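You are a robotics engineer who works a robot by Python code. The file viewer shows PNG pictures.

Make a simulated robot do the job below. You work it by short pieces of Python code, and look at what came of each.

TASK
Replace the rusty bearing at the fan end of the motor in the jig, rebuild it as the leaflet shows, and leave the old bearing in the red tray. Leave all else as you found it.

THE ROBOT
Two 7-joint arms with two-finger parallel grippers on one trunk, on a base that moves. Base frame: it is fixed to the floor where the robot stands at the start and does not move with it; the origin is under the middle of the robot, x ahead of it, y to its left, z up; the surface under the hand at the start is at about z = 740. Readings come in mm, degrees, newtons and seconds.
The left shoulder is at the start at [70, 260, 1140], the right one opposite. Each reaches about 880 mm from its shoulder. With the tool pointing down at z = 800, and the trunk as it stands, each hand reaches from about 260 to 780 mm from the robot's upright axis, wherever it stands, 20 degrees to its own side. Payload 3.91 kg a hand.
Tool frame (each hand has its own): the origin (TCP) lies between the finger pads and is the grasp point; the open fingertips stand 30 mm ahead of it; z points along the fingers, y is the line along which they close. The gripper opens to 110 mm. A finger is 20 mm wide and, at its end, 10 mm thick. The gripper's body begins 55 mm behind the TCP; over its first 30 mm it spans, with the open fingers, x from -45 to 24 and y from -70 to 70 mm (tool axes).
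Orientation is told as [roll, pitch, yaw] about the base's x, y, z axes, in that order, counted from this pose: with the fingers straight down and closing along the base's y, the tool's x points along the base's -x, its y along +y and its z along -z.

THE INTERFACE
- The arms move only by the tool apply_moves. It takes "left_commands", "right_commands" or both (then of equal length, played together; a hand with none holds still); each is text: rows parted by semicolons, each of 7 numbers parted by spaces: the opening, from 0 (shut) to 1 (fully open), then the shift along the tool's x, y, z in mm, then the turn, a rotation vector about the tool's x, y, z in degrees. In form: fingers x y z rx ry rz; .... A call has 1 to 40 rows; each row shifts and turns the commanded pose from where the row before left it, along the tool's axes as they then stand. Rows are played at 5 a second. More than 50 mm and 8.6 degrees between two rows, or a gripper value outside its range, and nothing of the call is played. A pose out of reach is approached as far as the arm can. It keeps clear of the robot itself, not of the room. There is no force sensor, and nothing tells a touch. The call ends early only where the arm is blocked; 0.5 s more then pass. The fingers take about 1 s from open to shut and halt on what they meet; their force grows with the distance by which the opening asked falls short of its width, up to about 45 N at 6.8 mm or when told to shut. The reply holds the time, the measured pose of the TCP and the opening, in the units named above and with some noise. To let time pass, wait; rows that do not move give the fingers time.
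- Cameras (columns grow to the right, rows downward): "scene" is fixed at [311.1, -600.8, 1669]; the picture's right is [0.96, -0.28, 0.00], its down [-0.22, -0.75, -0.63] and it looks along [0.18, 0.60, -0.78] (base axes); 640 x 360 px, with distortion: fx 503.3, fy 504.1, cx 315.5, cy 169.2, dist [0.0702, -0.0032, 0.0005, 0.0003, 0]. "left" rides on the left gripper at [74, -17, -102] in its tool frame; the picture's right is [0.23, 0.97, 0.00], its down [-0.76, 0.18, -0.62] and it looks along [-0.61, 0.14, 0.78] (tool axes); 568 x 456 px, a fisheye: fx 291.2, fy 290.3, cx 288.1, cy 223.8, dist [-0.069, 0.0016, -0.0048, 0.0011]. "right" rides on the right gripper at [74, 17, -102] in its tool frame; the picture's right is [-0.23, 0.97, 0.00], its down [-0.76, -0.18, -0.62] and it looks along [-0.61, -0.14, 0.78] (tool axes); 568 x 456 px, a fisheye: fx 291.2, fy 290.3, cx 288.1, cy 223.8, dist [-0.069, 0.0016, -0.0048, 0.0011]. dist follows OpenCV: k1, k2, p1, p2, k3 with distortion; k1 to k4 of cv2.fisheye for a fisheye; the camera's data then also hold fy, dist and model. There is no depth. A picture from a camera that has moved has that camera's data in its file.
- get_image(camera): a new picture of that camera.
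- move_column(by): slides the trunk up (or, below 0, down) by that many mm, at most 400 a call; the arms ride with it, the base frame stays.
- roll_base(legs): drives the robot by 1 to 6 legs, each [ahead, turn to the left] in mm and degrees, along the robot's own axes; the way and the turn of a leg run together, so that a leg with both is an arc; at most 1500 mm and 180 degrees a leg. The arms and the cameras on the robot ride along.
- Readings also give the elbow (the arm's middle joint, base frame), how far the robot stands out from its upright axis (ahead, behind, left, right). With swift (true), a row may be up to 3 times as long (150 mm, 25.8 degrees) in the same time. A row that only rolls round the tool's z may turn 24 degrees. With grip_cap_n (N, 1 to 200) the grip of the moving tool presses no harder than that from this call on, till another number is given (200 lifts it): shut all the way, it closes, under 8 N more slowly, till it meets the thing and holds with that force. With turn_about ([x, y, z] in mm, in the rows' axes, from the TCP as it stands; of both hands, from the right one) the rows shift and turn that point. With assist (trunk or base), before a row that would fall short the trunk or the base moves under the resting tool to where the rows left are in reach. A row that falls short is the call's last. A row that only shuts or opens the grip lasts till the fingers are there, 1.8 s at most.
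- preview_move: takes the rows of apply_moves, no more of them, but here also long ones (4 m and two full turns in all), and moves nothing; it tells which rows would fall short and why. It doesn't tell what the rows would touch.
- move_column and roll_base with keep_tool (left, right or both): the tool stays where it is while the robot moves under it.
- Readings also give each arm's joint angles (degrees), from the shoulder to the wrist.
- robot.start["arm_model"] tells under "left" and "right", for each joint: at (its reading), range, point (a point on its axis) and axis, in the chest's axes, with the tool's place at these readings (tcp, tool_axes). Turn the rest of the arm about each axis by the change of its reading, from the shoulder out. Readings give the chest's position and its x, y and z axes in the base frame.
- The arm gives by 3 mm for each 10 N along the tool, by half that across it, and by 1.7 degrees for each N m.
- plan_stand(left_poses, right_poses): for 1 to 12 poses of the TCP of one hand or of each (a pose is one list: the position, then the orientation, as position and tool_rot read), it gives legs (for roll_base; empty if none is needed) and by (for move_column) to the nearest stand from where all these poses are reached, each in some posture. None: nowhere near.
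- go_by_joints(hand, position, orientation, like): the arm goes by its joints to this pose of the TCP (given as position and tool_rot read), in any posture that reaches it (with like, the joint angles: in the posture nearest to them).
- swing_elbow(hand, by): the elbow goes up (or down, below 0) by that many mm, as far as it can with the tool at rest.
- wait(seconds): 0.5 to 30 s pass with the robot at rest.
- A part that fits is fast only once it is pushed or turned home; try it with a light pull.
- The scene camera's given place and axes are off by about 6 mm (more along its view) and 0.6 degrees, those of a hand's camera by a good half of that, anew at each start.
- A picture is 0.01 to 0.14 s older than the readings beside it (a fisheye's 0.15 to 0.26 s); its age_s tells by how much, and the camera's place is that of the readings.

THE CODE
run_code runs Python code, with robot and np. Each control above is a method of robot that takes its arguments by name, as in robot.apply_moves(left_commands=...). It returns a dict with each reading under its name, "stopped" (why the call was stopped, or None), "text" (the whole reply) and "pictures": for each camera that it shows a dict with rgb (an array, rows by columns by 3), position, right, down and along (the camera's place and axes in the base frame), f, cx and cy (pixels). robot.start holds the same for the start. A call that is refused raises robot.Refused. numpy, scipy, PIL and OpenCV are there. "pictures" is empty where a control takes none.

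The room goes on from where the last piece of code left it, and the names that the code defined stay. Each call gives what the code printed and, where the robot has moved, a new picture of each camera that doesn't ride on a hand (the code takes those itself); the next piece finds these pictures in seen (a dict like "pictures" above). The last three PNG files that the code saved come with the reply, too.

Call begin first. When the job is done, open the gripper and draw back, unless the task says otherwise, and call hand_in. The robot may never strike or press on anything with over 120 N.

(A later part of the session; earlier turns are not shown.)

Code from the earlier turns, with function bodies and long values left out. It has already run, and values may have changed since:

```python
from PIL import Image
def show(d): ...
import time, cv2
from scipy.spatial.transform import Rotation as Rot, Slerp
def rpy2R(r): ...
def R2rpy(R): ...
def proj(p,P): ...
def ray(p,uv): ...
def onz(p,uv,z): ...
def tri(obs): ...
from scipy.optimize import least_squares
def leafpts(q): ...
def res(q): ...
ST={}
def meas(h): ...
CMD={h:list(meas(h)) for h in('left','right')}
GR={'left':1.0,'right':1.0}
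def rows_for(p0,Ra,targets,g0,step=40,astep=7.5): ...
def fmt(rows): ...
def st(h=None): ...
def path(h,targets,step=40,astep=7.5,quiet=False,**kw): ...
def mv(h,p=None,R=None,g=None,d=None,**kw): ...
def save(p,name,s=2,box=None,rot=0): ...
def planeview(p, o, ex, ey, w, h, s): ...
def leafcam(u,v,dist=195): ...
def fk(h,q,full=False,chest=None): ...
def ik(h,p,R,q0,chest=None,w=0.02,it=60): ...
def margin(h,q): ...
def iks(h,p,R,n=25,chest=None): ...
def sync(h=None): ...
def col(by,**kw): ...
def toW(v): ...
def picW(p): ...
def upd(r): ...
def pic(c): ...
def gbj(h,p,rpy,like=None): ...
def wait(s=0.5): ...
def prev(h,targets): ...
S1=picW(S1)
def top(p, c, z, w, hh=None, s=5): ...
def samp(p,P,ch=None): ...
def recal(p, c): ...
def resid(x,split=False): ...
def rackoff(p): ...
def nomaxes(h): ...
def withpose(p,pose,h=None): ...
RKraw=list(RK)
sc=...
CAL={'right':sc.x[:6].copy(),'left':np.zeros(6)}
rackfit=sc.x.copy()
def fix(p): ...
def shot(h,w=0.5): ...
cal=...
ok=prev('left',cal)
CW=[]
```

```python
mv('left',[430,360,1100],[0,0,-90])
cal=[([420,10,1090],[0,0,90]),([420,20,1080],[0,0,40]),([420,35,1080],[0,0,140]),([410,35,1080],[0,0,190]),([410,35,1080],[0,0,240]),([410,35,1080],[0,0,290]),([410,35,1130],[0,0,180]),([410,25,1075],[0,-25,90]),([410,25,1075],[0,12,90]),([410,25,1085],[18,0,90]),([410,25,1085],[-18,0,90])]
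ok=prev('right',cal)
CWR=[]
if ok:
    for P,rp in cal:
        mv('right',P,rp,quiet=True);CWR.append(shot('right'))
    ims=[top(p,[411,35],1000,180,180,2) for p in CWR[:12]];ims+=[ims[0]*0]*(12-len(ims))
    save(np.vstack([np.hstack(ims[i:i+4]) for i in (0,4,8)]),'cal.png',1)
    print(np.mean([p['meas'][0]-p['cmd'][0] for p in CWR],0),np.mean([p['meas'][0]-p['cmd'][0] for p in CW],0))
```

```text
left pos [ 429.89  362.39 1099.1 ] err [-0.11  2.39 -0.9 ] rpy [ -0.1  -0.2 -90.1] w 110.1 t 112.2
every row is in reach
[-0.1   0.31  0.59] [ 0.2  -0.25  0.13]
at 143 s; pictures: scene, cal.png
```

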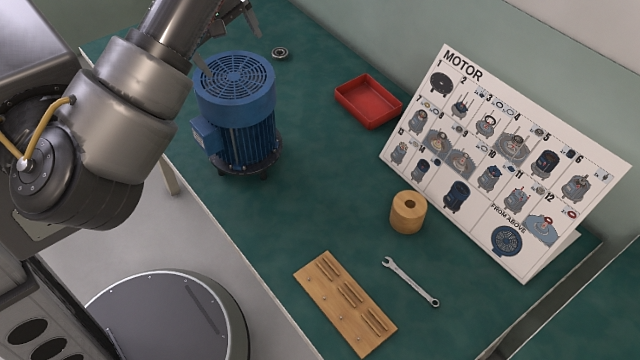

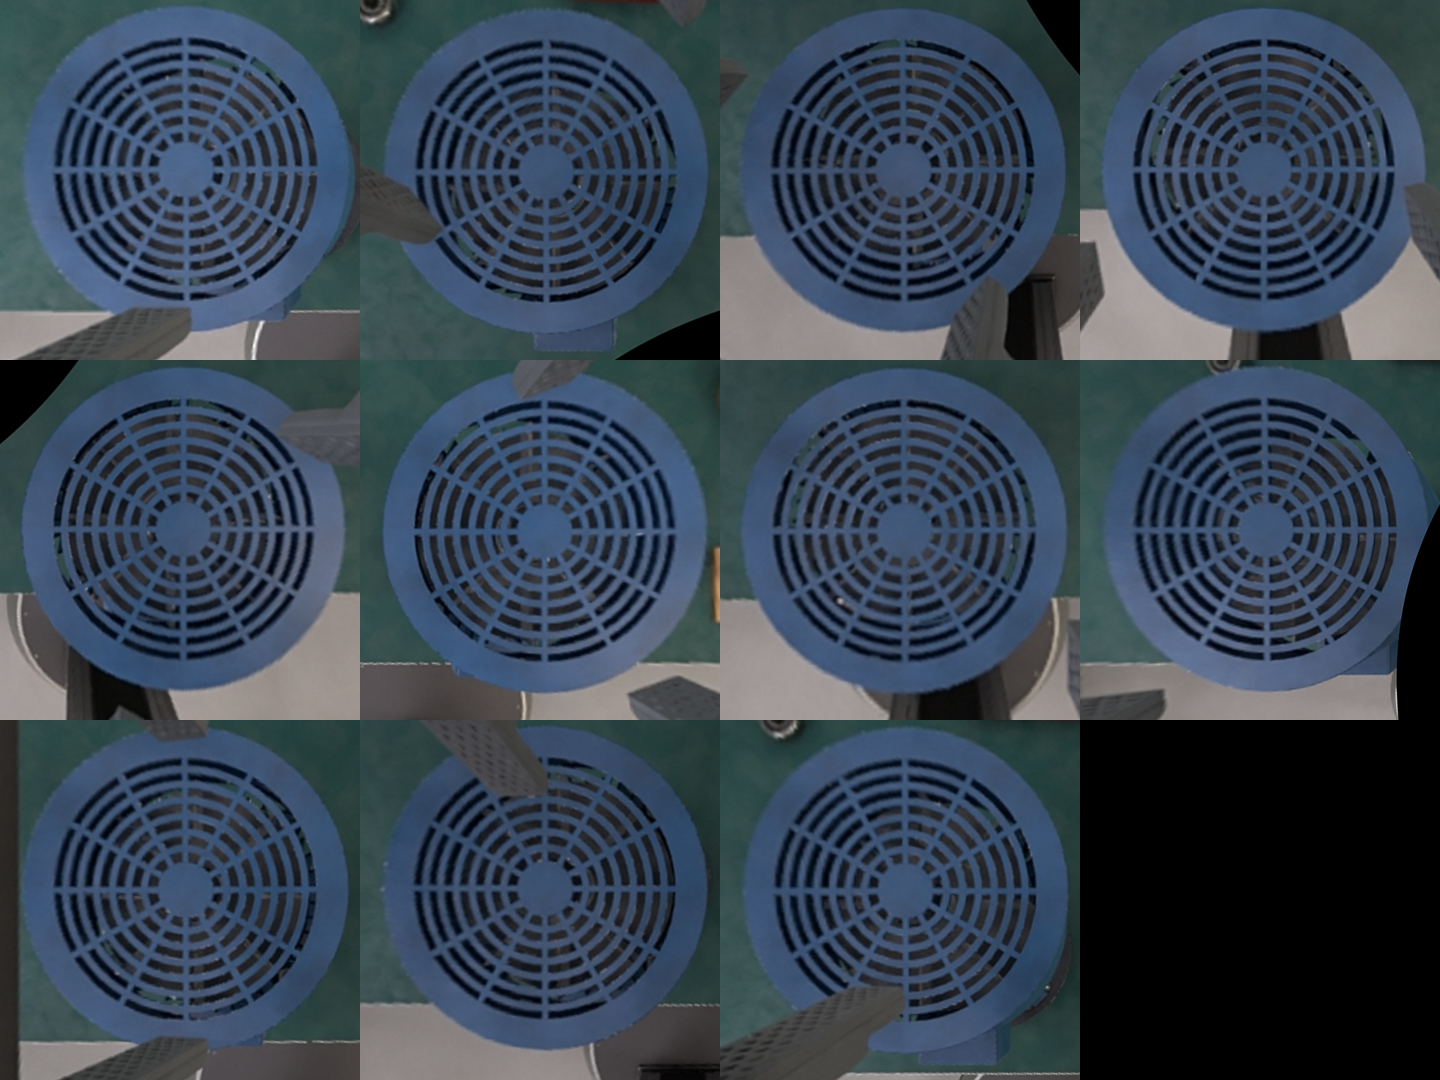

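```python
def blue(im):
    im=im.astype(np.float32);return im[...,2]-im[...,0]
C0=np.array([416,32.5]);SC=3;Wd=150
refs=np.median([blue(top(p,C0,1000,Wd,Wd,SC)) for p in CWR],0).astype(np.float32)
# centre of the template by symmetry
sh=np.array(cv2.phaseCorrelate(refs,refs[::-1,::-1].copy())[0]);print('sym shift',sh/SC/2)
cpx=np.array([Wd*SC/2-.5]*2)-sh/2
yy,xx=np.mgrid[:Wd*SC,:Wd*SC];msk=(np.hypot(xx-cpx[0],yy-cpx[1])<68*SC).astype(np.uint8)
G=np.array([(r*np.cos(a),r*np.sin(a)) for r in(25,55) for a in np.arange(0,6.28,6.283/8)])
def grille(p):
    im=blue(top(p,C0,1000,Wd,Wd,SC))
    m=cv2.matchTemplate(im,refs[90:-90,90:-90],cv2.TM_CCOEFF_NORMED);y,x=np.unravel_index(m.argmax(),m.shape)
    H=np.eye(3,dtype=np.float32);H[0,2]=x-90;H[1,2]=y-90
    cc,H=cv2.findTransformECC(refs,im,H,cv2.MOTION_HOMOGRAPHY,(3,100,1e-6),msk,5)
    g=cpx+np.c_[-G[:,1],-G[:,0]]*SC;g=np.c_[g,np.ones(len(g))]@H.T;g=g[:,:2]/g[:,2:]
    P=np.c_[C0[0]+Wd/2-(g[:,1]+.5)/SC,C0[1]+Wd/2-(g[:,0]+.5)/SC,np.full(len(g),1000)]
    return proj(p,P),cc
GO={h:[(withpose(p,p['cmd']),)+grille(p) for p in L] for h,L in(('left',CW),('right',CWR))}
print([[round(o[2],2) for o in GO[h]] for h in GO])
def gres(x,h,per=False):
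    c=x[:6];o=x[6:9];a,sc_=x[9:11]
    P=o+sc_*np.c_[G@np.array([[np.cos(a),np.sin(a)],[-np.sin(a),np.cos(a)]]),np.zeros(len(G))]
    if per: return [ (onz(recal(p,c),uv,o[2])-P).mean(0)[:2] for p,uv,cc in GO[h]]
    return np.concatenate([(proj(recal(p,c),P)-uv).ravel() for p,uv,cc in GO[h]])
GF={}
for h in GO:
    s=least_squares(gres,np.r_[CAL[h],416,32.5,1000,0,1],args=(h,),x_scale='jac');GF[h]=s.x
    print(h,s.x,np.std(s.fun));print(np.array(gres(s.x,h,True)).T)
```

```text
sym shift [-0.26  0.2 ]
[[0.88, 0.88, 0.89, 0.95, 0.97, 0.98, 0.96, 0.75, 0.85, 0.8, 0.73], [0.97, 0.94, 0.97, 0.95, 0.91, 0.91, 0.95, 0.95, 0.98, 0.89, 0.88]]
left [ -0.87   3.01  -0.34  -0.29   0.24   0.01 415.35  33.02 995.53  -0.     1.04] 0.6813069862850143
[[-0.19 -0.79 -0.23  0.17  0.19  0.52 -0.15  0.39  0.04 -0.33  0.3 ]
 [ 0.62  1.01  0.05 -0.15 -0.04  0.13 -0.23 -0.98 -0.04 -1.18  0.46]]
right [  4.27  -0.89   4.64  -0.27  -0.13  -0.15 416.04  32.43 998.68  -0.     1.  ] 0.4672768706126645
[[ 0.23 -0.61 -0.49  0.15  0.63 -0.16 -0.3   0.06  0.17  0.37 -0.2 ]
 [-0.29 -0.21  0.7   0.01  0.16 -0.19 -0.28  0.38 -0.28  0.18 -0.02]]
at 143 s; pictures: none, as the robot has not moved
```

```python
CAL['left']=GF['left'][:6].copy()
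for it in range(2):
    GO={h:[(withpose(p,p['cmd']),)+grille(fix(p)) for p in L] for h,L in(('left',CW),('right',CWR))}
    print([[round(o[2],2) for o in GO[h]] for h in GO])
    for h in GO:
        s=least_squares(gres,np.r_[CAL[h],416,32.5,1000,0,1],args=(h,),x_scale='jac');GF[h]=s.x
        print(h,s.x,s.x[-1],np.std(s.fun));print(np.array(gres(s.x,h,True)).T)
    def jres(x):
        return np.r_[gres(np.r_[x[:6],x[12:17]],'left'),gres(np.r_[x[6:12],x[12:17]+np.r_[x[17:20],0,0]],'right'),resid(np.r_[x[6:12],x[20:]])*0.7,(x[17:20]-[0.3,-0.3,-0.6])*6]
    s=least_squares(jres,np.r_[CAL['left'],CAL['right'],416,32.5,1000,0,1,0,0,0,rackfit[6:]],x_scale='jac',loss='soft_l1');print(s.x)
    CAL['left']=s.x[:6].copy();CAL['right']=s.x[6:12].copy()
JF=s.x.copy()
```

```text
[[0.88, 0.89, 0.91, 0.95, 0.97, 0.98, 0.95, 0.71, 0.92, 0.79, 0.76], [0.97, 0.94, 0.97, 0.95, 0.91, 0.91, 0.95, 0.95, 0.98, 0.89, 0.88]]
left [ -0.91   1.57  -1.23  -0.59   0.32  -0.18 415.4   33.03 993.83   0.     1.05] 1.048449867132366 0.5684685933485227
[[-0.13 -0.77 -0.35  0.14  0.16  0.54 -0.3   0.38  0.18 -0.23  0.11]
 [ 0.53  0.8  -0.04 -0.16 -0.01  0.19 -0.22 -0.29 -0.05 -0.93  0.39]]
right [  4.27  -0.89   4.64  -0.27  -0.13  -0.15 416.04  32.43 998.68  -0.     1.  ] 1.001661300951371 0.4672768706126645
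[[ 0.23 -0.61 -0.49  0.15  0.63 -0.16 -0.3   0.06  0.17  0.37 -0.2 ]
 [-0.29 -0.21  0.7   0.01  0.16 -0.19 -0.28  0.38 -0.28  0.18 -0.02]]
[  -0.49    3.27    2.97   -0.18    0.13   -0.11    4.96   -2.01    3.43   -0.53   -0.29   -0.38  415.25   33.27  997.46   -0.      1.01    0.87   -0.74
   -0.15  744.01    0.     45.93  -44.67  106.55 -104.83  339.94 -311.38  750.27  340.09 -361.71  750.48  340.09 -412.25  750.44  340.18 -462.85  750.19]
[[0.88, 0.88, 0.91, 0.95, 0.97, 0.98, 0.95, 0.7, 0.92, 0.78, 0.75], [0.97, 0.94, 0.97, 0.95, 0.91, 0.91, 0.95, 0.95, 0.98, 0.88, 0.88]]
left [ -0.94   1.51  -1.24  -0.6    0.32  -0.17 415.4   33.03 993.77   0.     1.05] 1.0486597377597615 0.5683997503749293
[[-0.13 -0.77 -0.35  0.13  0.16  0.55 -0.31  0.38  0.18 -0.23  0.11]
 [ 0.53  0.8  -0.05 -0.16 -0.01  0.19 -0.23 -0.29 -0.06 -0.92  0.4 ]]
right [  4.28  -0.88   4.65  -0.27  -0.13  -0.15 416.04  32.43 998.69  -0.     1.  ] 1.001606697398528 0.46749313997679137
[[ 0.24 -0.62 -0.49  0.15  0.63 -0.15 -0.3   0.06  0.17  0.37 -0.2 ]
 [-0.29 -0.21  0.7   0.01  0.16 -0.18 -0.28  0.38 -0.28  0.18 -0.02]]
[  -0.52    3.22    2.98   -0.19    0.13   -0.11    4.97   -2.01    3.43   -0.53   -0.29   -0.38  415.25   33.28  997.42   -0.      1.01    0.87   -0.74
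   -0.11  744.      0.     45.93  -44.67  106.56 -104.83  339.94 -311.38  750.27  340.09 -361.71  750.48  340.09 -412.25  750.44  340.18 -462.85  750.19]
at 143 s; pictures: none, as the robot has not moved
```

```python
mv('right',[500,-150,1080],[0,0,90])
mv('left',[520,330,1000],[0,0,-90])
FG={'left':[],'right':[]}
for h in FG:
    for g in [1,0.6,0.3,0.1,0]:
        mv(h,g=g,quiet=True);p=shot(h,0.6);p['w']=ST[h+'_width'];FG[h].append(p)
    print([p['w'] for p in FG[h]])
    ims=[np.array(Image.fromarray(p['rgb']).crop((120,120,450,300)).resize((990,540),Image.BICUBIC)) for p in FG[h][1:]]
    save(np.vstack([np.hstack(ims[:2]),np.hstack(ims[2:])]),h+'.png',1)
```

```text
right pos [ 501.18 -149.71 1081.  ] err [1.18 0.29 1.  ] rpy [ 0.4 -0.2 90.3] w 110.3 t 144.2
left pos [ 519.74  328.54 1000.1 ] err [-0.26 -1.46  0.1 ] rpy [ -0.1   0.  -90.2] w 110.1 t 146.3
[110.1, 65.4, 32.6, 10.7, 0.1]
[110.3, 66.2, 33.3, 10.9, 0.0]
at 160 s; pictures: scene, left.png, right.png
```

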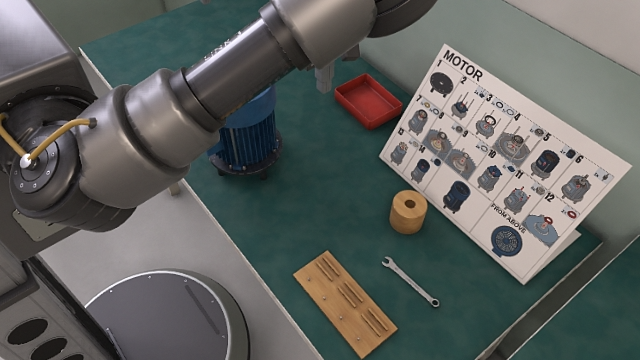

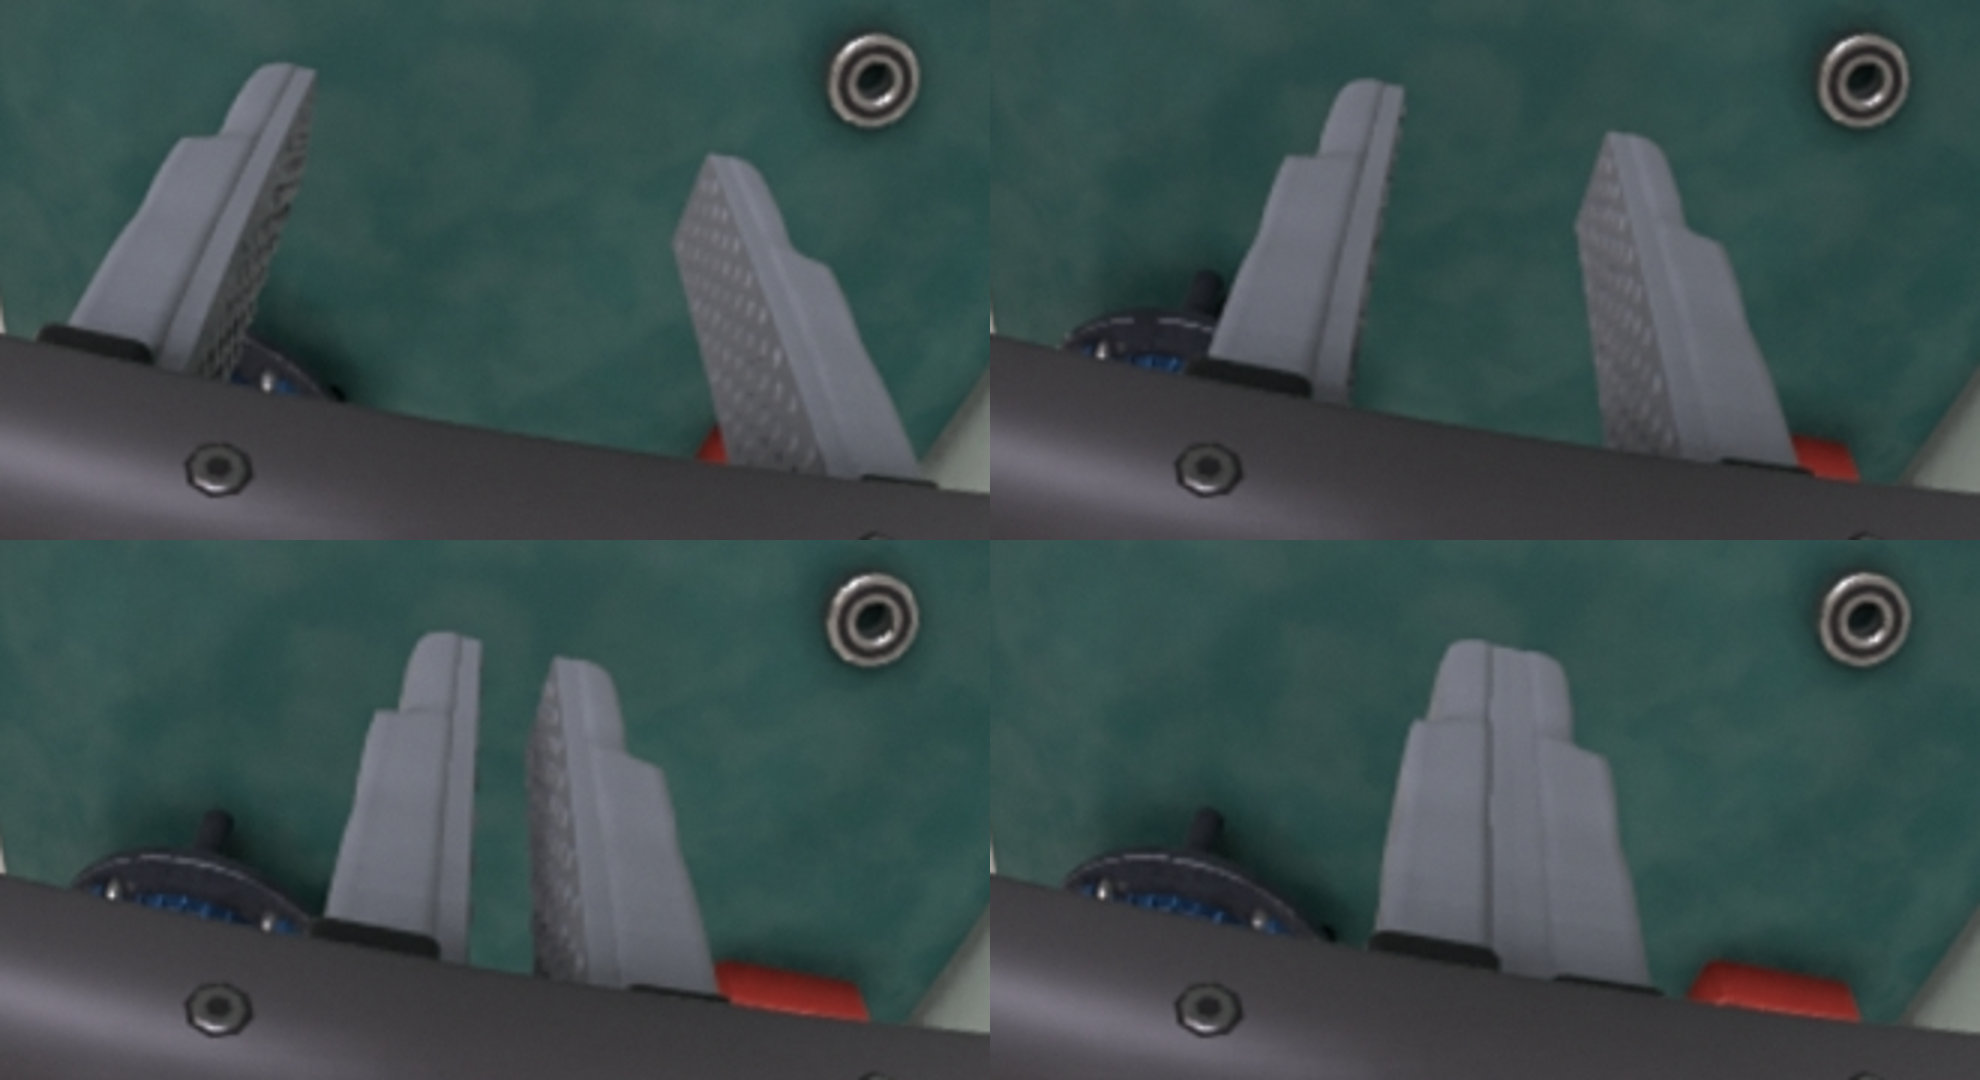

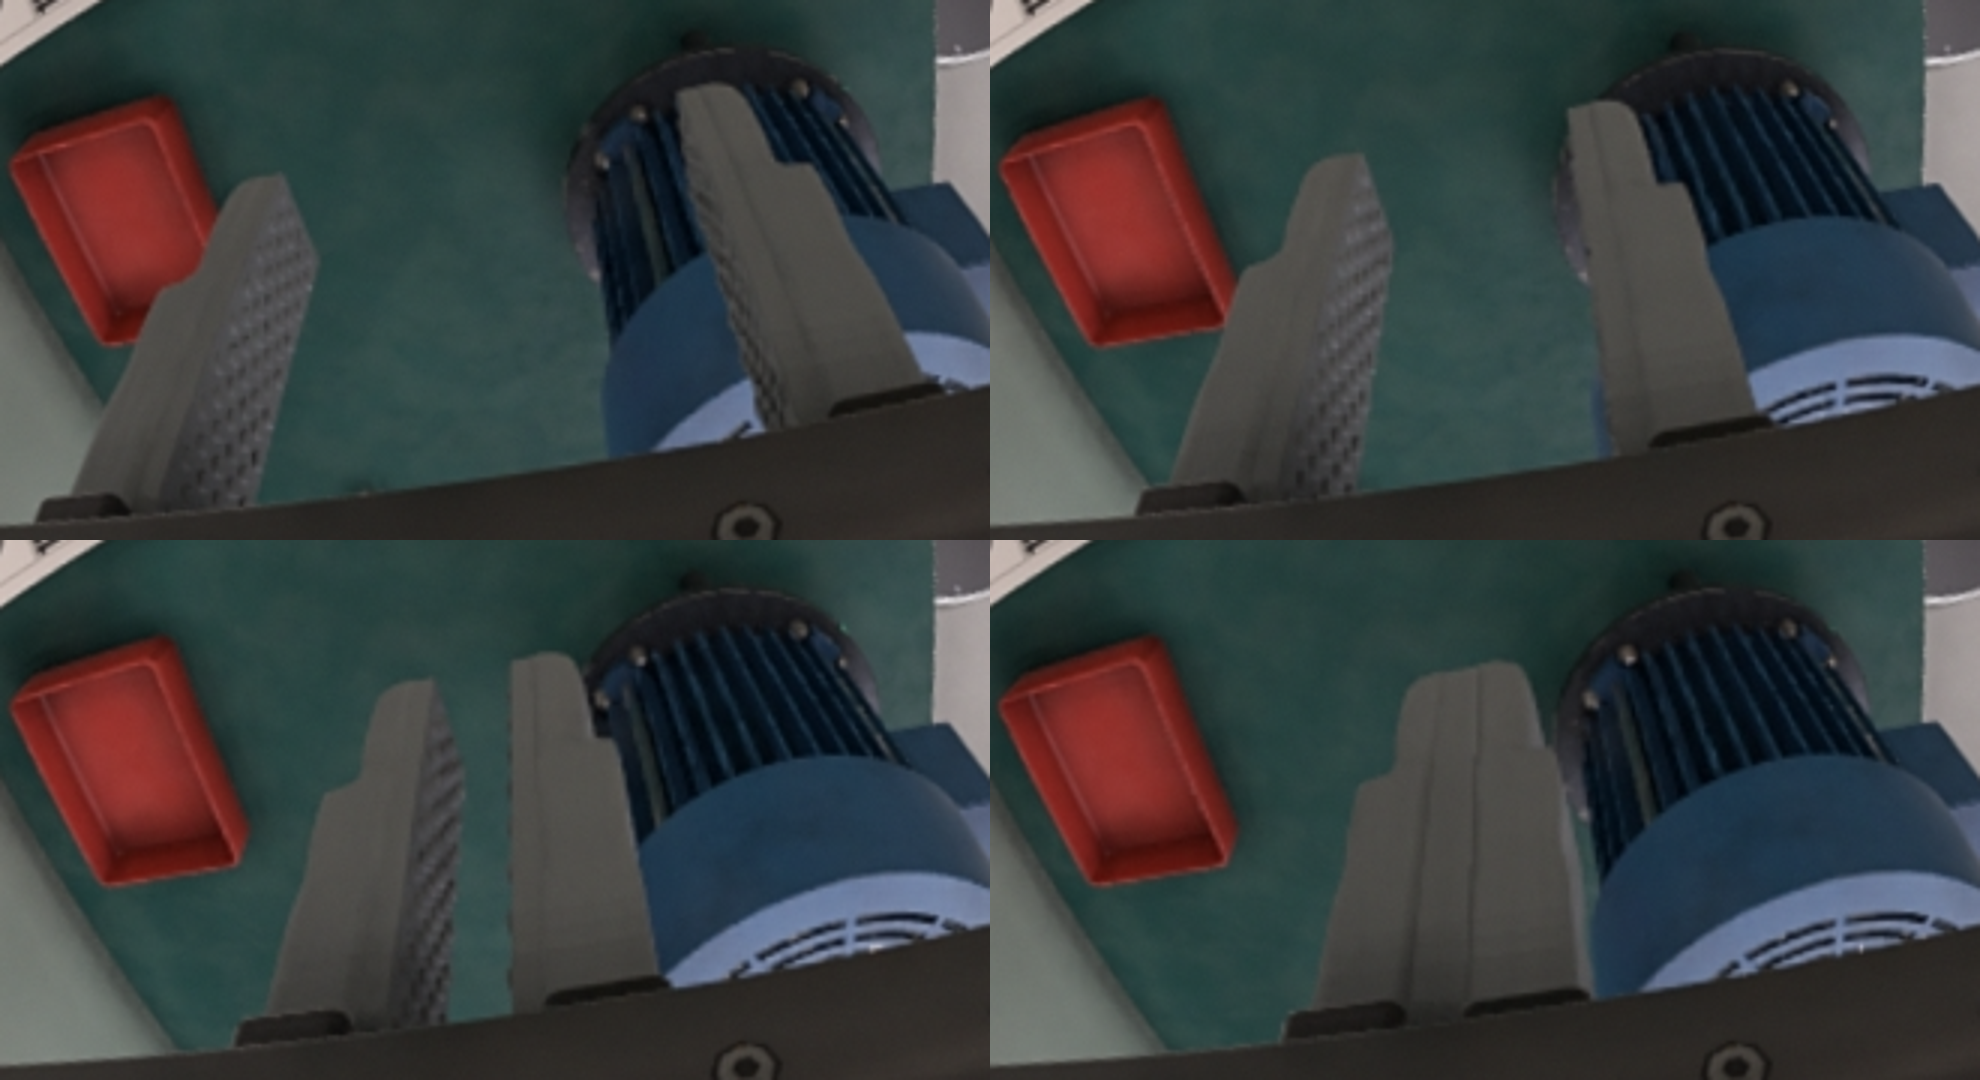

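```python
def c3(x,y): return (x/3+119.5,y/3+119.5)
def c2(x,y): return (x/2-.5,y/2-.5)
FO={'left':[(65.4,-1,1,c3(317,70)),(65.4,1,1,c3(711,153)),(65.4,1,-1,c3(673,243)),(32.6,-1,1,c3(415,87)),(32.6,1,1,c3(618,131)),(32.6,1,-1,c3(585,227)),(10.7,-1,1,c3(481,100)),(10.7,1,1,c3(555,116)),(10.7,1,-1,c3(526,215)),(0,1,1,c3(520,109)),(110.1,-1,1,c2(367,274)),(110.1,1,1,c2(789,363)),(110.1,1,-1,c2(760,417))],
'right':[(66.2,-1,1,c3(283,174)),(66.2,-1,-1,c3(319,262)),(66.2,1,1,c3(676,94)),(33.3,-1,1,c3(373,152)),(33.3,-1,-1,c3(404,243)),(33.3,1,1,c3(577,108)),(10.9,-1,1,c3(433,138)),(10.9,-1,-1,c3(466,237)),(10.9,1,1,c3(511,121)),(0,1,1,c3(472,129)),(110.3,-1,1,c2(358,375)),(110.3,-1,-1,c2(384,429)),(110.3,1,1,c2(779,289))]}
def toolcam(h,c=None):
    return recal(withpose(FG[h][0],(np.zeros(3),np.eye(3)),h),CAL[h] if c is None else c)
def fres(h,c,g):
    q=toolcam(h,c)
    return np.concatenate([proj(q,[g[0]+sx*g[1],sy*(w/2+g[3]),g[2]])[0]-uv for w,sy,sx,uv in FO[h]])
for h in FO:
    s=least_squares(lambda g:fres(h,CAL[h],g),[0,10,30,0]);print(h,s.x,np.std(s.fun),s.fun.reshape(-1,2).mean(0))
GO['left']=[o for o in GO['left'] if o[2]>0.8]
def jres2(x):
    g=x[-4:]
    return np.r_[jres(x[:-4]),3*fres('left',x[:6],g),3*fres('right',x[6:12],g),g[0]*10,(g[2]-30)*3]
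s=least_squares(jres2,np.r_[JF,0,10,30,0],x_scale='jac',loss='soft_l1');print(s.x)
for h,c in(('left',s.x[:6]),('right',s.x[6:12])): print(fres(h,c,s.x[-4:]))
```

```text
left [ 0.61  9.84 28.22  0.84] 0.5663184152704052 [0.45 0.1 ]
right [-0.58  9.96 31.31  1.12] 0.8427346461190158 [-0.55  0.11]
[   0.38    3.18    5.12   -0.03   -0.13   -0.23    3.96   -1.37    3.94   -0.41   -0.07   -0.25  415.17   33.48  997.22   -0.      1.01    0.99   -0.97
    0.9   744.7     0.     45.89  -44.34  106.1  -104.28  340.26 -311.69  751.    340.44 -361.78  751.29  340.44 -412.08  751.28  340.51 -462.46  750.98
   -0.04    9.73   29.89    0.85]
[ 0.09 -0.07 -0.83  0.02 -0.29  0.19  0.07  0.12  0.08 -0.09  0.4  -0.64  0.03  0.13 -0.05  0.06  0.1  -0.78  1.07  0.09 -0.16 -0.21 -1.23 -0.4  -0.18  0.81]
[-0.37 -0.07  0.    0.04 -0.15 -0.6  -0.8   0.19 -0.16  0.62 -0.15  0.56  0.53  0.1  -0.66 -1.35 -0.64  0.59  1.54  0.13 -0.65 -0.28 -0.07  0.22 -1.71 -0.25]
at 160 s; pictures: none, as the robot has not moved
```

```python
CAL['left']=s.x[:6].copy();CAL['right']=s.x[6:12].copy();JF=s.x.copy()
MC=np.array([415.7,33.0])
mv('right',g=1,quiet=True);mv('left',g=1,quiet=True)
a=prev('right',[([416,-170,1000],[0,-30,90]),([416,-120,905],[0,-65,90])])
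b=prev('left',[([416,236,1000],[0,-30,-90]),([416,186,905],[0,-65,-90])])
if a and b:
    mv('right',[416,-170,1000],[0,-30,90]);mv('right',[416,-120,905],[0,-65,90])
    mv('left',[416,236,1000],[0,-30,-90]);mv('left',[416,186,905],[0,-65,-90])
    pr=shot('right');pl=shot('left')
    save(pr,'a.png',rot=180);save(pl,'b.png',rot=180)
```

```text
every row is in reach
every row is in reach
right pos [ 416.21 -171.46  999.5 ] err [ 0.21 -1.46 -0.5 ] rpy [  0.2 -29.8  90. ] w 109.8 t 164.7
right pos [ 415.62 -119.71  906.2 ] err [-0.38  0.29  1.2 ] rpy [  0.  -64.8  90.1] w 109.8 t 166.9
left pos [ 416.7   237.26 1000.  ] err [0.7  1.26 0.  ] rpy [  0.1 -29.8 -89.9] w 110.0 t 168.1
left pos [416.27 185.38 903.9 ] err [ 0.27 -0.62 -1.1 ] rpy [  0.4 -65.2 -90.4] w 110.0 t 169.8
at 171 s; pictures: scene, a.png, b.png
```

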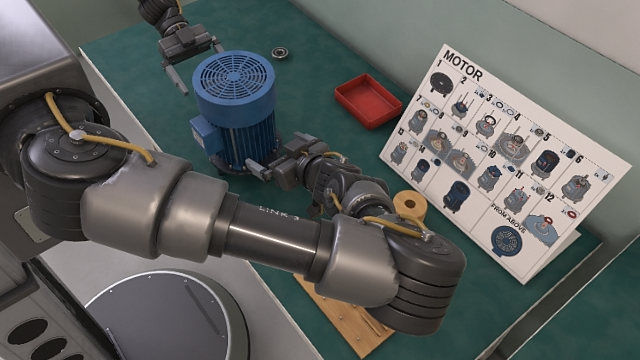

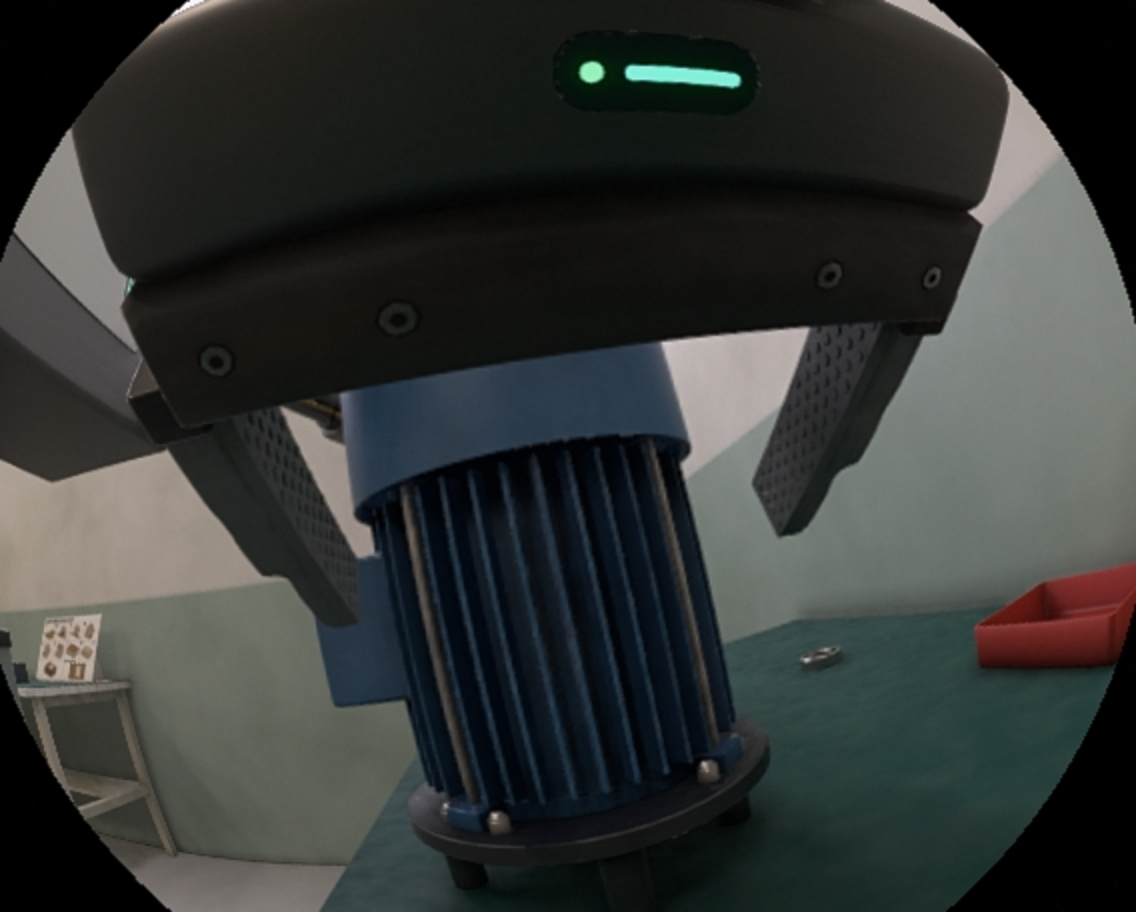

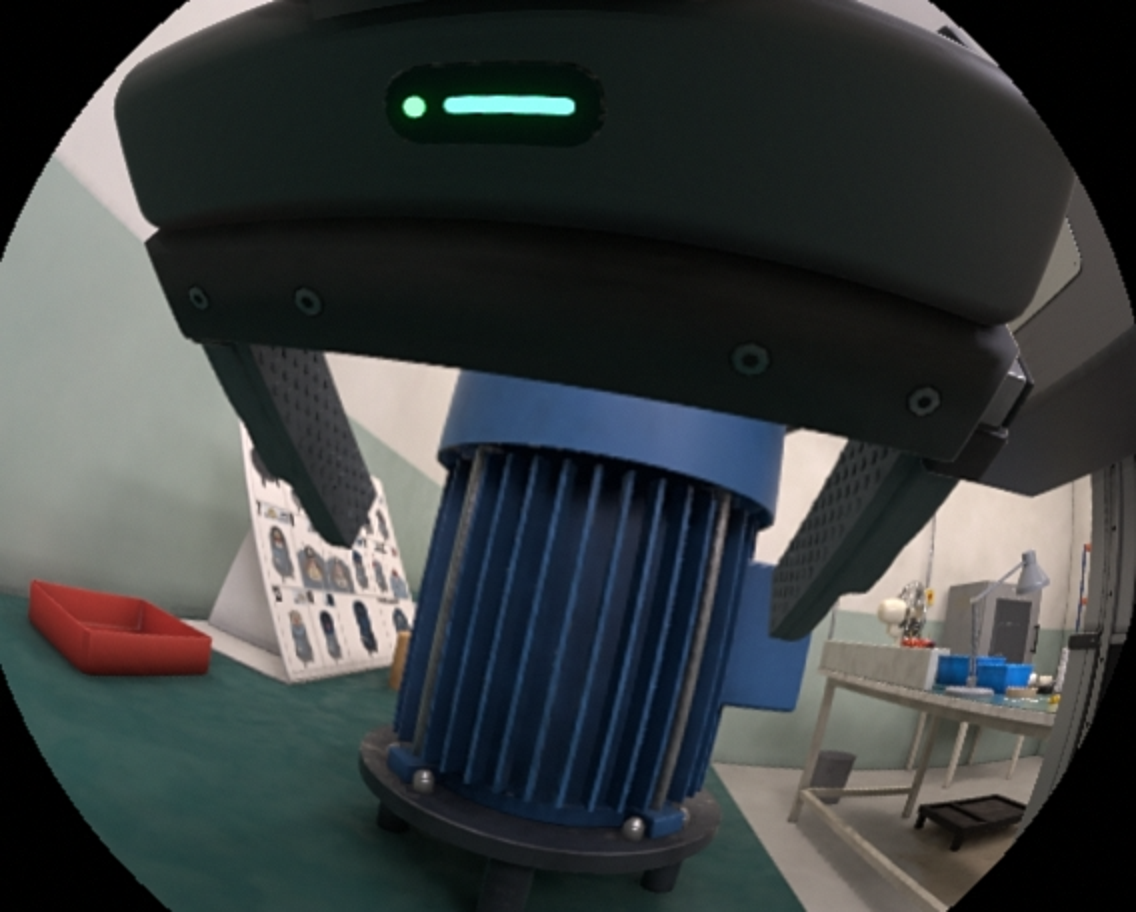

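```python
def vcam(p,T,fov_mm,size=800,up=(0,0,1),hs=None):
    T=np.array(T,float);al=T-p['position'];D=np.linalg.norm(al);al/=D
    ri=np.cross(al,np.array(up,float));ri/=np.linalg.norm(ri);dn=np.cross(al,ri)
    hs=hs or size
    q=dict(position=p['position'].copy(),right=ri,down=dn,along=al,f=size*D/fov_mm,fy=size*D/fov_mm,cx=size/2,cy=hs/2,dist=np.zeros(5),model='radial')
    U,V=np.meshgrid(np.arange(size),np.arange(hs))
    P=p['position']+al+((U-q['cx'])/q['f'])[...,None]*ri+((V-q['cy'])/q['f'])[...,None]*dn
    uv=proj(p,P.reshape(-1,3)).reshape(hs,size,2).astype(np.float32)
    q['rgb']=cv2.remap(p['rgb'],uv[...,0],uv[...,1],cv2.INTER_CUBIC)
    return q
def gam(a,g=0.7): return (255*(a/255.)**g).astype(np.uint8)
def circ(c,z,r,n=72):
    a=np.linspace(0,2*np.pi,n,endpoint=False);return np.c_[c[0]+r*np.cos(a),c[1]+r*np.sin(a),np.full(n,z)]
def dots(q,P,col=(255,255,0),r=1):
    for u,v in proj(q,P):
        if abs(u)<5000 and abs(v)<5000: cv2.circle(q['rgb'],(int(round(u*16)),int(round(v*16))),r*16,col,-1,cv2.LINE_AA,4)
def grid(a,step=100):
    a=a.copy()
    for x in range(0,a.shape[1],step):
        cv2.line(a,(x,0),(x,8),(255,255,255),1);cv2.putText(a,str(x),(x+2,20),0,0.4,(255,255,255),1)
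    for y in range(step,a.shape[0],step):
        cv2.line(a,(0,y),(8,y),(255,255,255),1);cv2.putText(a,str(y),(10,y+4),0,0.4,(255,255,255),1)
    return a
ims=[]
for p in(pr,pl):
    q=vcam(p,[*MC,880],260,700);q['rgb']=gam(q['rgb'])
    dots(q,circ(MC,930,82));dots(q,circ(MC,920,82),(255,0,0));dots(q,circ(MC,790,88),(0,255,0));ims.append(q['rgb'])
save(np.hstack(ims),'a.png',1)
q=vcam(S1,[*MC,900],330,800);dots(q,circ(MC,930,82));dots(q,circ(MC,997.7,82));save(q,'b.png',1)
```

```text
at 171 s; pictures: a.png, b.png
```

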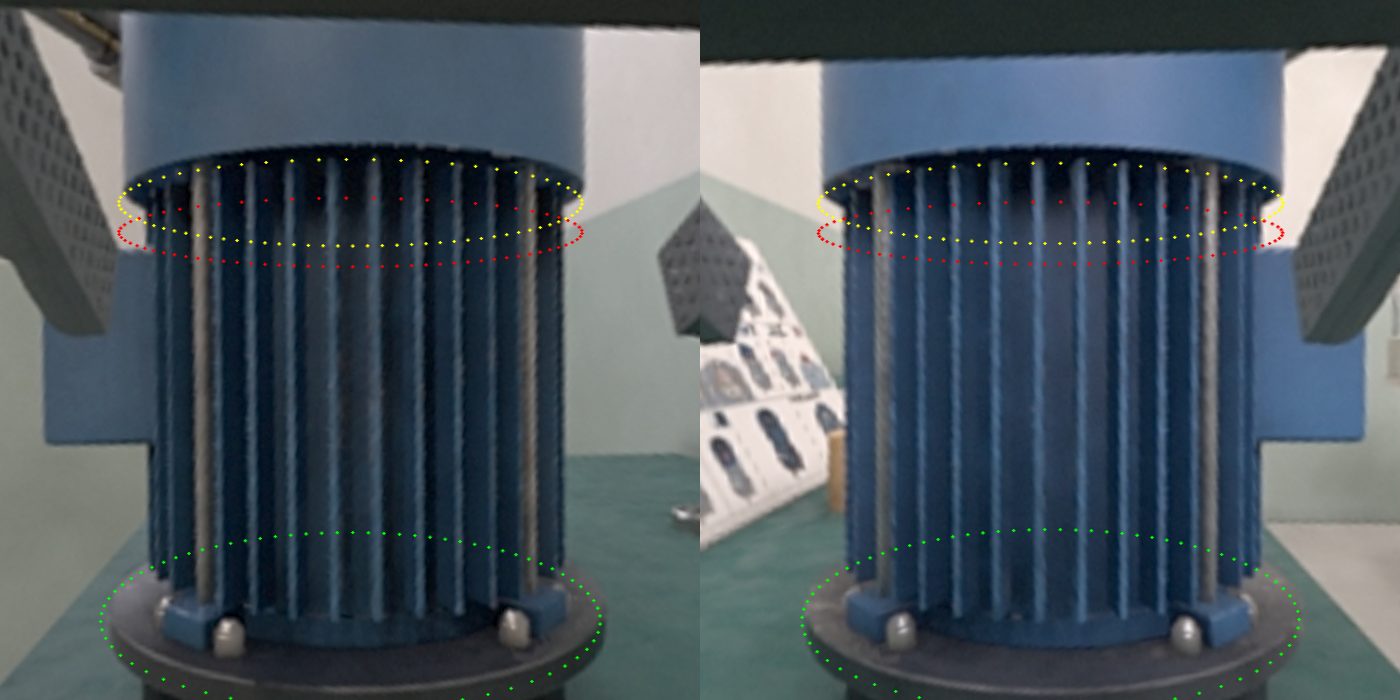

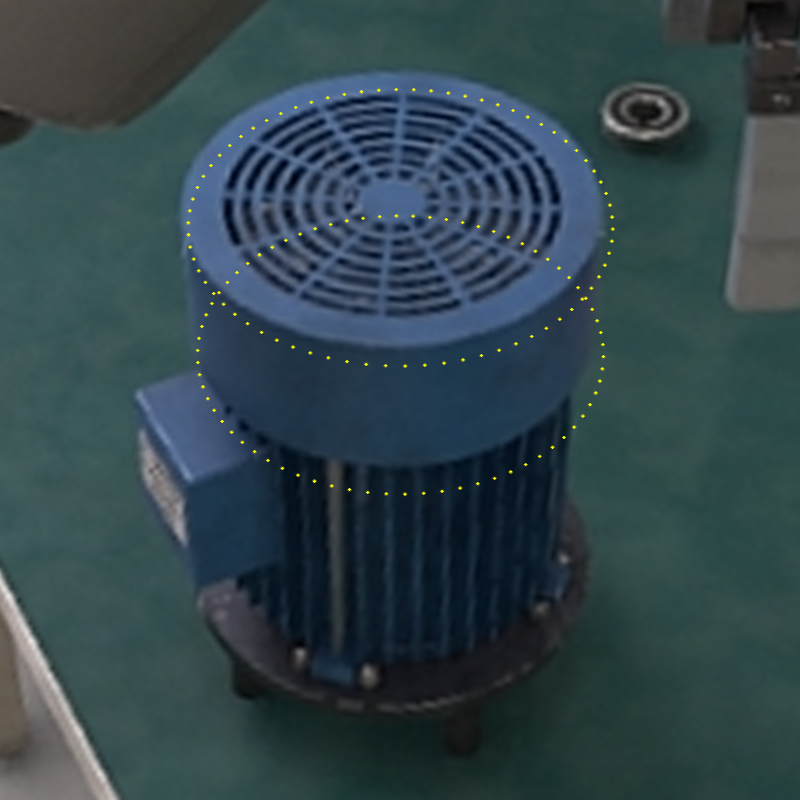

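```python
def path2(tl,tr,step=30,astep=7.5,quiet=False,**kw):
    # tl,tr: lists of (p,R,g) of equal length
    cur={'left':CMD['left'],'right':CMD['right']};rows={'left':[],'right':[]}
    for a,b in zip(tl,tr):
        tg={'left':a,'right':b}
        n=max(len(rows_for(*cur[h],[tg[h]],0,step,astep)) for h in tg)
        for h in tg:
            p,R=cur[h];p1,R1,g=tg[h];p1=np.array(p1,float)
            rv=Rot.from_matrix(R.T@R1).as_rotvec()/n;dp=(p1-p)/n
            for i in range(n):
                rows[h].append([g,*(R.T@dp),*np.degrees(rv)]);R=R@Rot.from_rotvec(rv).as_matrix()
            cur[h]=[p1,R1.copy()]
    if kw.pop('preview',False):
        r=robot.preview_move(left_commands=fmt(rows['left']),right_commands=fmt(rows['right']));print(r['text']);return r
    for i in range(0,len(rows['left']),40):
        r=upd(robot.apply_moves(left_commands=fmt(rows['left'][i:i+40]),right_commands=fmt(rows['right'][i:i+40]),**kw))
        if r['stopped']: print('STOPPED',r['text']);sync();return r
    for h in cur: CMD[h]=cur[h]
    GR['left']=tl[-1][2];GR['right']=tr[-1][2]
    if not quiet:
        for h in cur: print(h,'pos',meas(h)[0],'err',meas(h)[0]-CMD[h][0],'rpy',ST[h+'_tool_rot'],'w',ST[h+'_width'])
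    return r
GC=70/110
def cowlpose(c,z,d,tilt=-2):
    return ([c[0],c[1]+d,z],rpy2R([0,tilt,-90]),GC),([c[0],c[1]-d,z],rpy2R([0,tilt,90]),GC)
def cowl(seq,**kw):
    P=[cowlpose(*s_) for s_ in seq];return path2([a for a,b in P],[b for a,b in P],**kw)
CP=np.array([600,130.])
cowl([(MC,990,170,-30),(MC,990,130)])
cowl([(MC,976,92),(MC,976,80),(MC,1070,80),(CP,1070,80),(CP,782,80)],preview=True,step=150)
```

```text
left pos [416.67 162.74 990.5 ] err [ 0.97 -0.26  0.5 ] rpy [  0.2  -2.3 -89.8] w 69.7
right pos [415.15 -95.64 989.4 ] err [-0.55  1.36 -0.6 ] rpy [ 0.2 -2.  90.2] w 69.6
every row is in reach
at 173 s; pictures: scene
```

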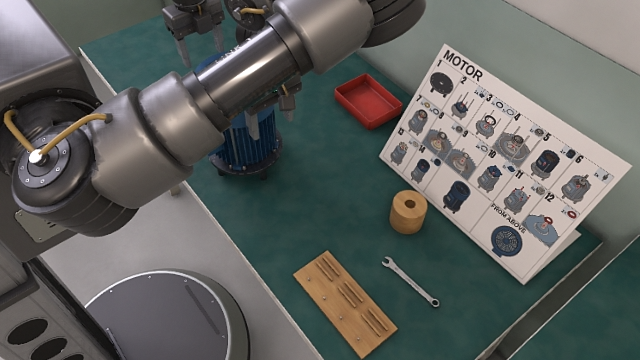

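```python
cowl([(MC,976,92)]);
for d in [87,85,83,81,79.5]:
    print(d);cowl([(MC,976,d)]);
pr=shot('right');pl=shot('left')
save(np.hstack([pr['rgb'],pl['rgb']]),'a.png',1.5,rot=180)
```

```text
left pos [414.9  126.23 975.6 ] err [-0.8   1.23 -0.4 ] rpy [ -0.2  -1.8 -89.7] w 69.7
right pos [414.2  -58.38 975.4 ] err [-1.5   0.62 -0.6 ] rpy [ 0.2 -2.1 90.2] w 69.6
87
left pos [416.31 121.37 976.  ] err [0.61 1.37 0.  ] rpy [ -0.2  -1.8 -89.7] w 69.7
right pos [415.46 -54.36 977.2 ] err [-0.24 -0.36  1.2 ] rpy [ 0.2 -2.1 90.2] w 69.6
85
left pos [416.07 118.02 977.1 ] err [0.37 0.02 1.1 ] rpy [ -0.2  -1.8 -89.7] w 69.7
right pos [414.86 -52.62 976.2 ] err [-0.84 -0.62  0.2 ] rpy [ 0.2 -2.2 90.1] w 69.6
83
left pos [416.23 117.63 976.7 ] err [0.53 1.63 0.7 ] rpy [ -0.2  -1.6 -90. ] w 69.7
right pos [414.39 -50.82 976.8 ] err [-1.31 -0.82  0.8 ] rpy [ 0.1 -1.7 89.8] w 70.0
81
left pos [416.25 117.41 976.8 ] err [0.55 3.41 0.8 ] rpy [ -0.1  -1.2 -90. ] w 70.1
right pos [414.54 -50.44 976.8 ] err [-1.16 -2.44  0.8 ] rpy [-0.  -1.2 89.6] w 70.0
79.5
left pos [415.47 117.61 975.4 ] err [-0.23  5.11 -0.6 ] rpy [ -0.1  -1.2 -89.9] w 70.0
right pos [414.48 -50.32 976.8 ] err [-1.22 -3.82  0.8 ] rpy [ 0.  -1.1 89.6] w 70.0
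at 178 s; pictures: scene, a.png
```

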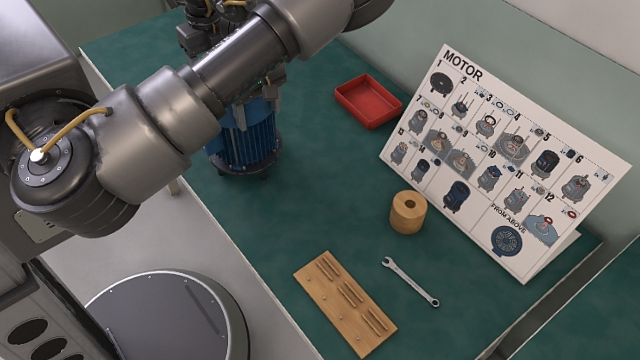

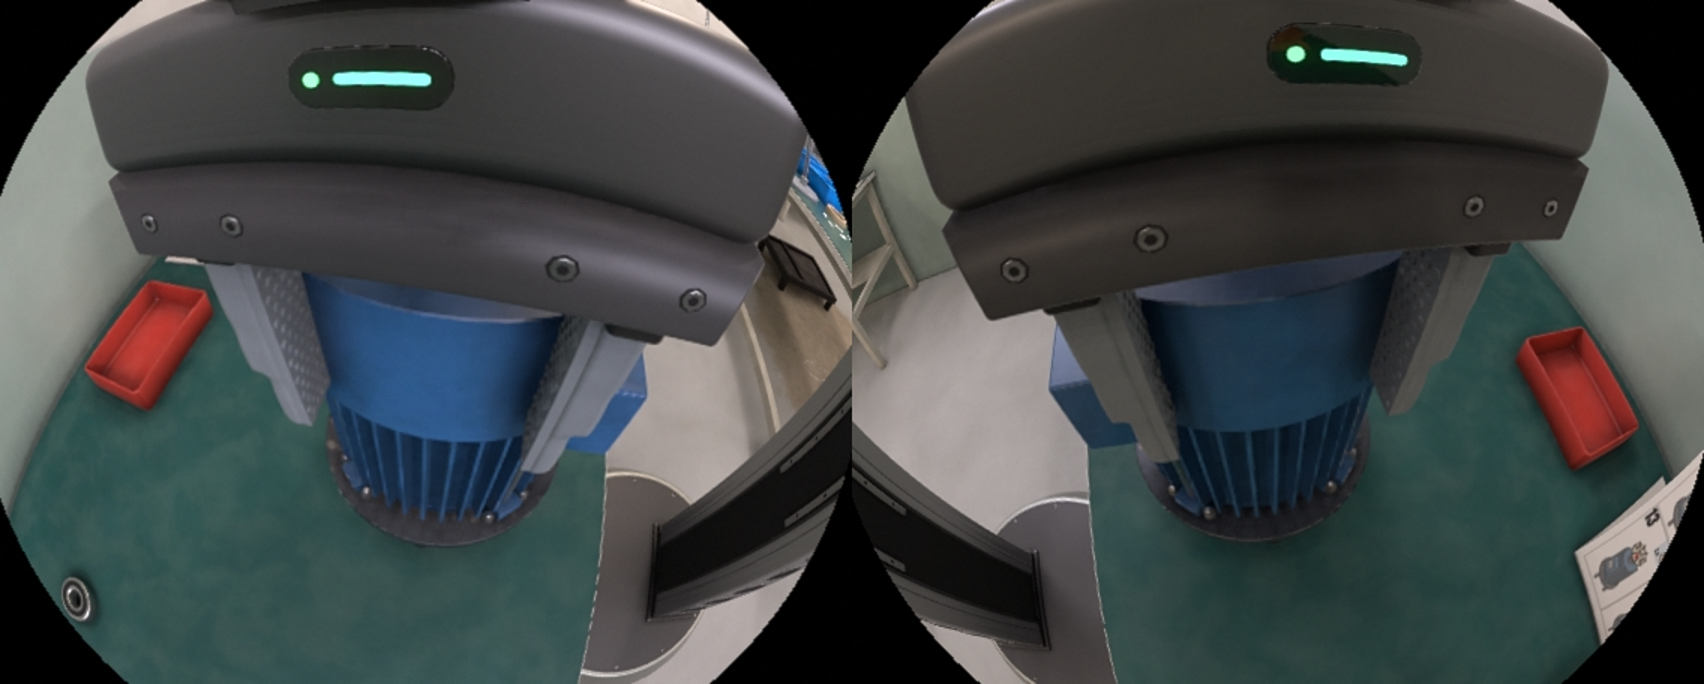

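```python
MCc=np.array([415.7,33.4])
for z in [979,982,986,992]:
    print(z);cowl([(MCc,z,79.5)]);
pr=shot('right');pl=shot('left')
save(np.hstack([pr['rgb'],pl['rgb']]),'a.png',1.5,rot=180)
```

```text
979
left pos [415.53 117.48 975.5 ] err [-0.17  4.58 -3.5 ] rpy [ -0.2  -1.  -89.9] w 70.0
right pos [414.97 -51.26 976.1 ] err [-0.73 -5.16 -2.9 ] rpy [ 0.3 -0.9 89.9] w 70.1
982
left pos [414.92 116.76 978.4 ] err [-0.78  3.86 -3.6 ] rpy [ -0.2  -0.9 -90. ] w 70.5
right pos [415.8  -49.98 978.9 ] err [ 0.1  -3.88 -3.1 ] rpy [ 0.3 -0.8 90. ] w 70.0
986
left pos [414.92 117.3  984.  ] err [-0.78  4.4  -2.  ] rpy [ -0.1  -0.9 -89.9] w 70.1
right pos [414.84 -50.24 983.9 ] err [-0.86 -4.14 -2.1 ] rpy [ 0.2 -0.8 89.8] w 70.0
992
left pos [414.88 117.2  991.8 ] err [-0.82  4.3  -0.2 ] rpy [ -0.1  -1.  -90. ] w 70.1
right pos [414.74 -50.2  991.2 ] err [-0.96 -4.1  -0.8 ] rpy [ 0.1 -0.9 89.8] w 70.0
at 182 s; pictures: scene, a.png
```

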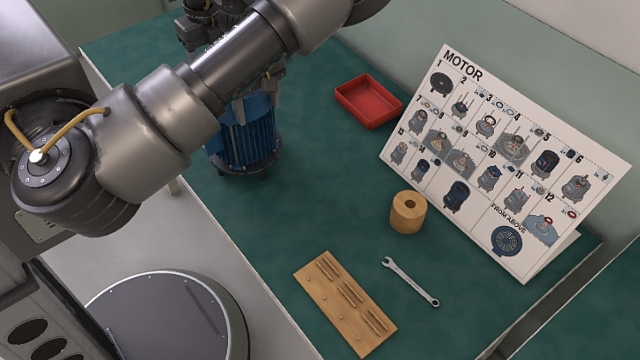

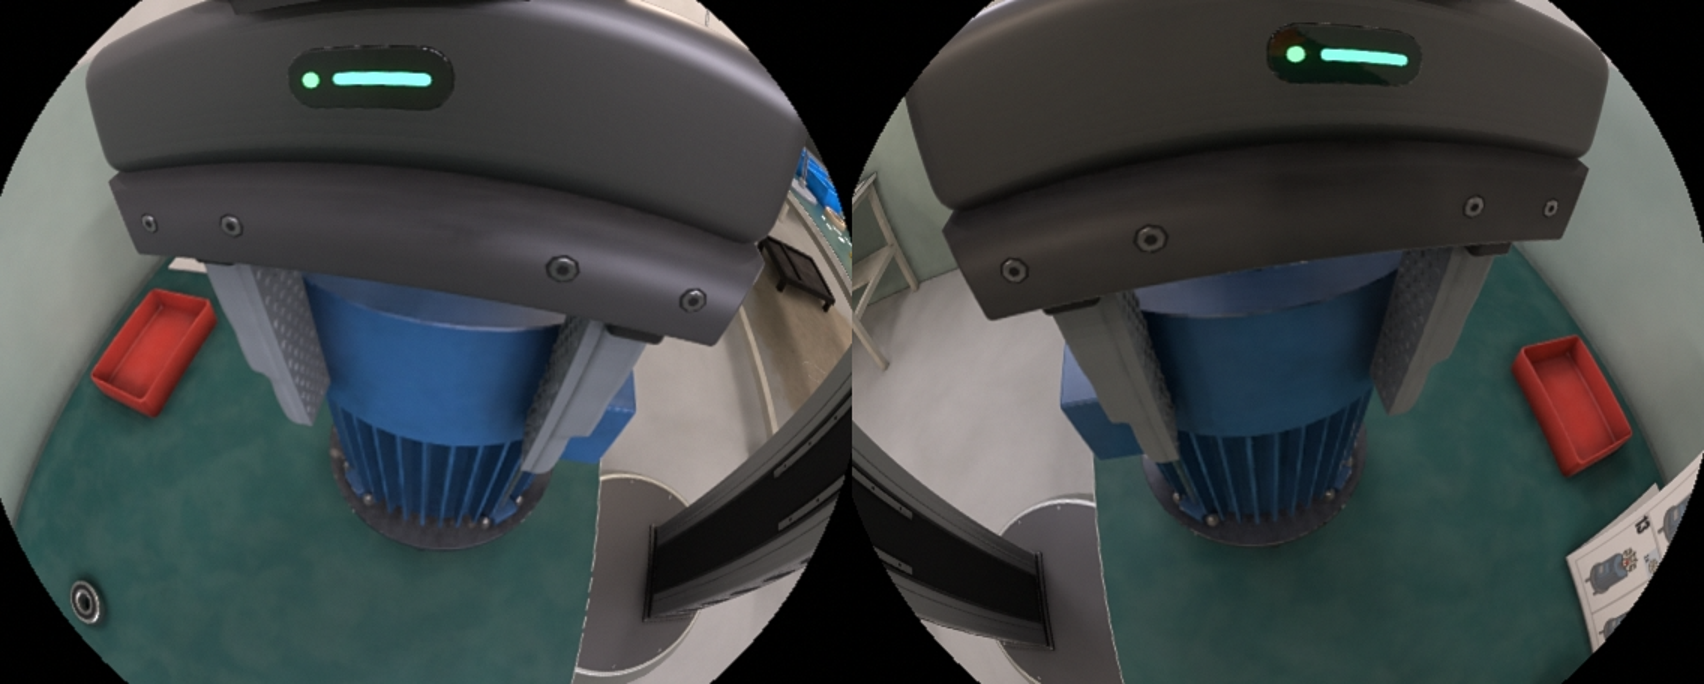

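```python
ims=[]
for z in [1015,1075]:
    cowl([(MCc,z,78.5)],step=10);
    pr=shot('right');pl=shot('left');ims.append(np.hstack([pr['rgb'],pl['rgb']])[::-1,::-1][100:])
save(np.vstack(ims),'a.png',1.5)
```

```text
left pos [ 415.44  115.91 1013.5 ] err [-0.26  4.01 -1.5 ] rpy [  0.   -0.7 -89.9] w 70.1
right pos [ 414.67  -50.93 1014.1 ] err [-1.03 -5.83 -0.9 ] rpy [ 0.2 -0.8 89.9] w 70.0
left pos [ 416.42  116.48 1073.1 ] err [ 0.72  4.58 -1.9 ] rpy [ -0.2  -0.9 -90. ] w 70.1
right pos [ 415.08  -50.98 1073.3 ] err [-0.62 -5.88 -1.7 ] rpy [ 0.2 -0.7 89.9] w 70.0
at 186 s; pictures: scene, a.png
```

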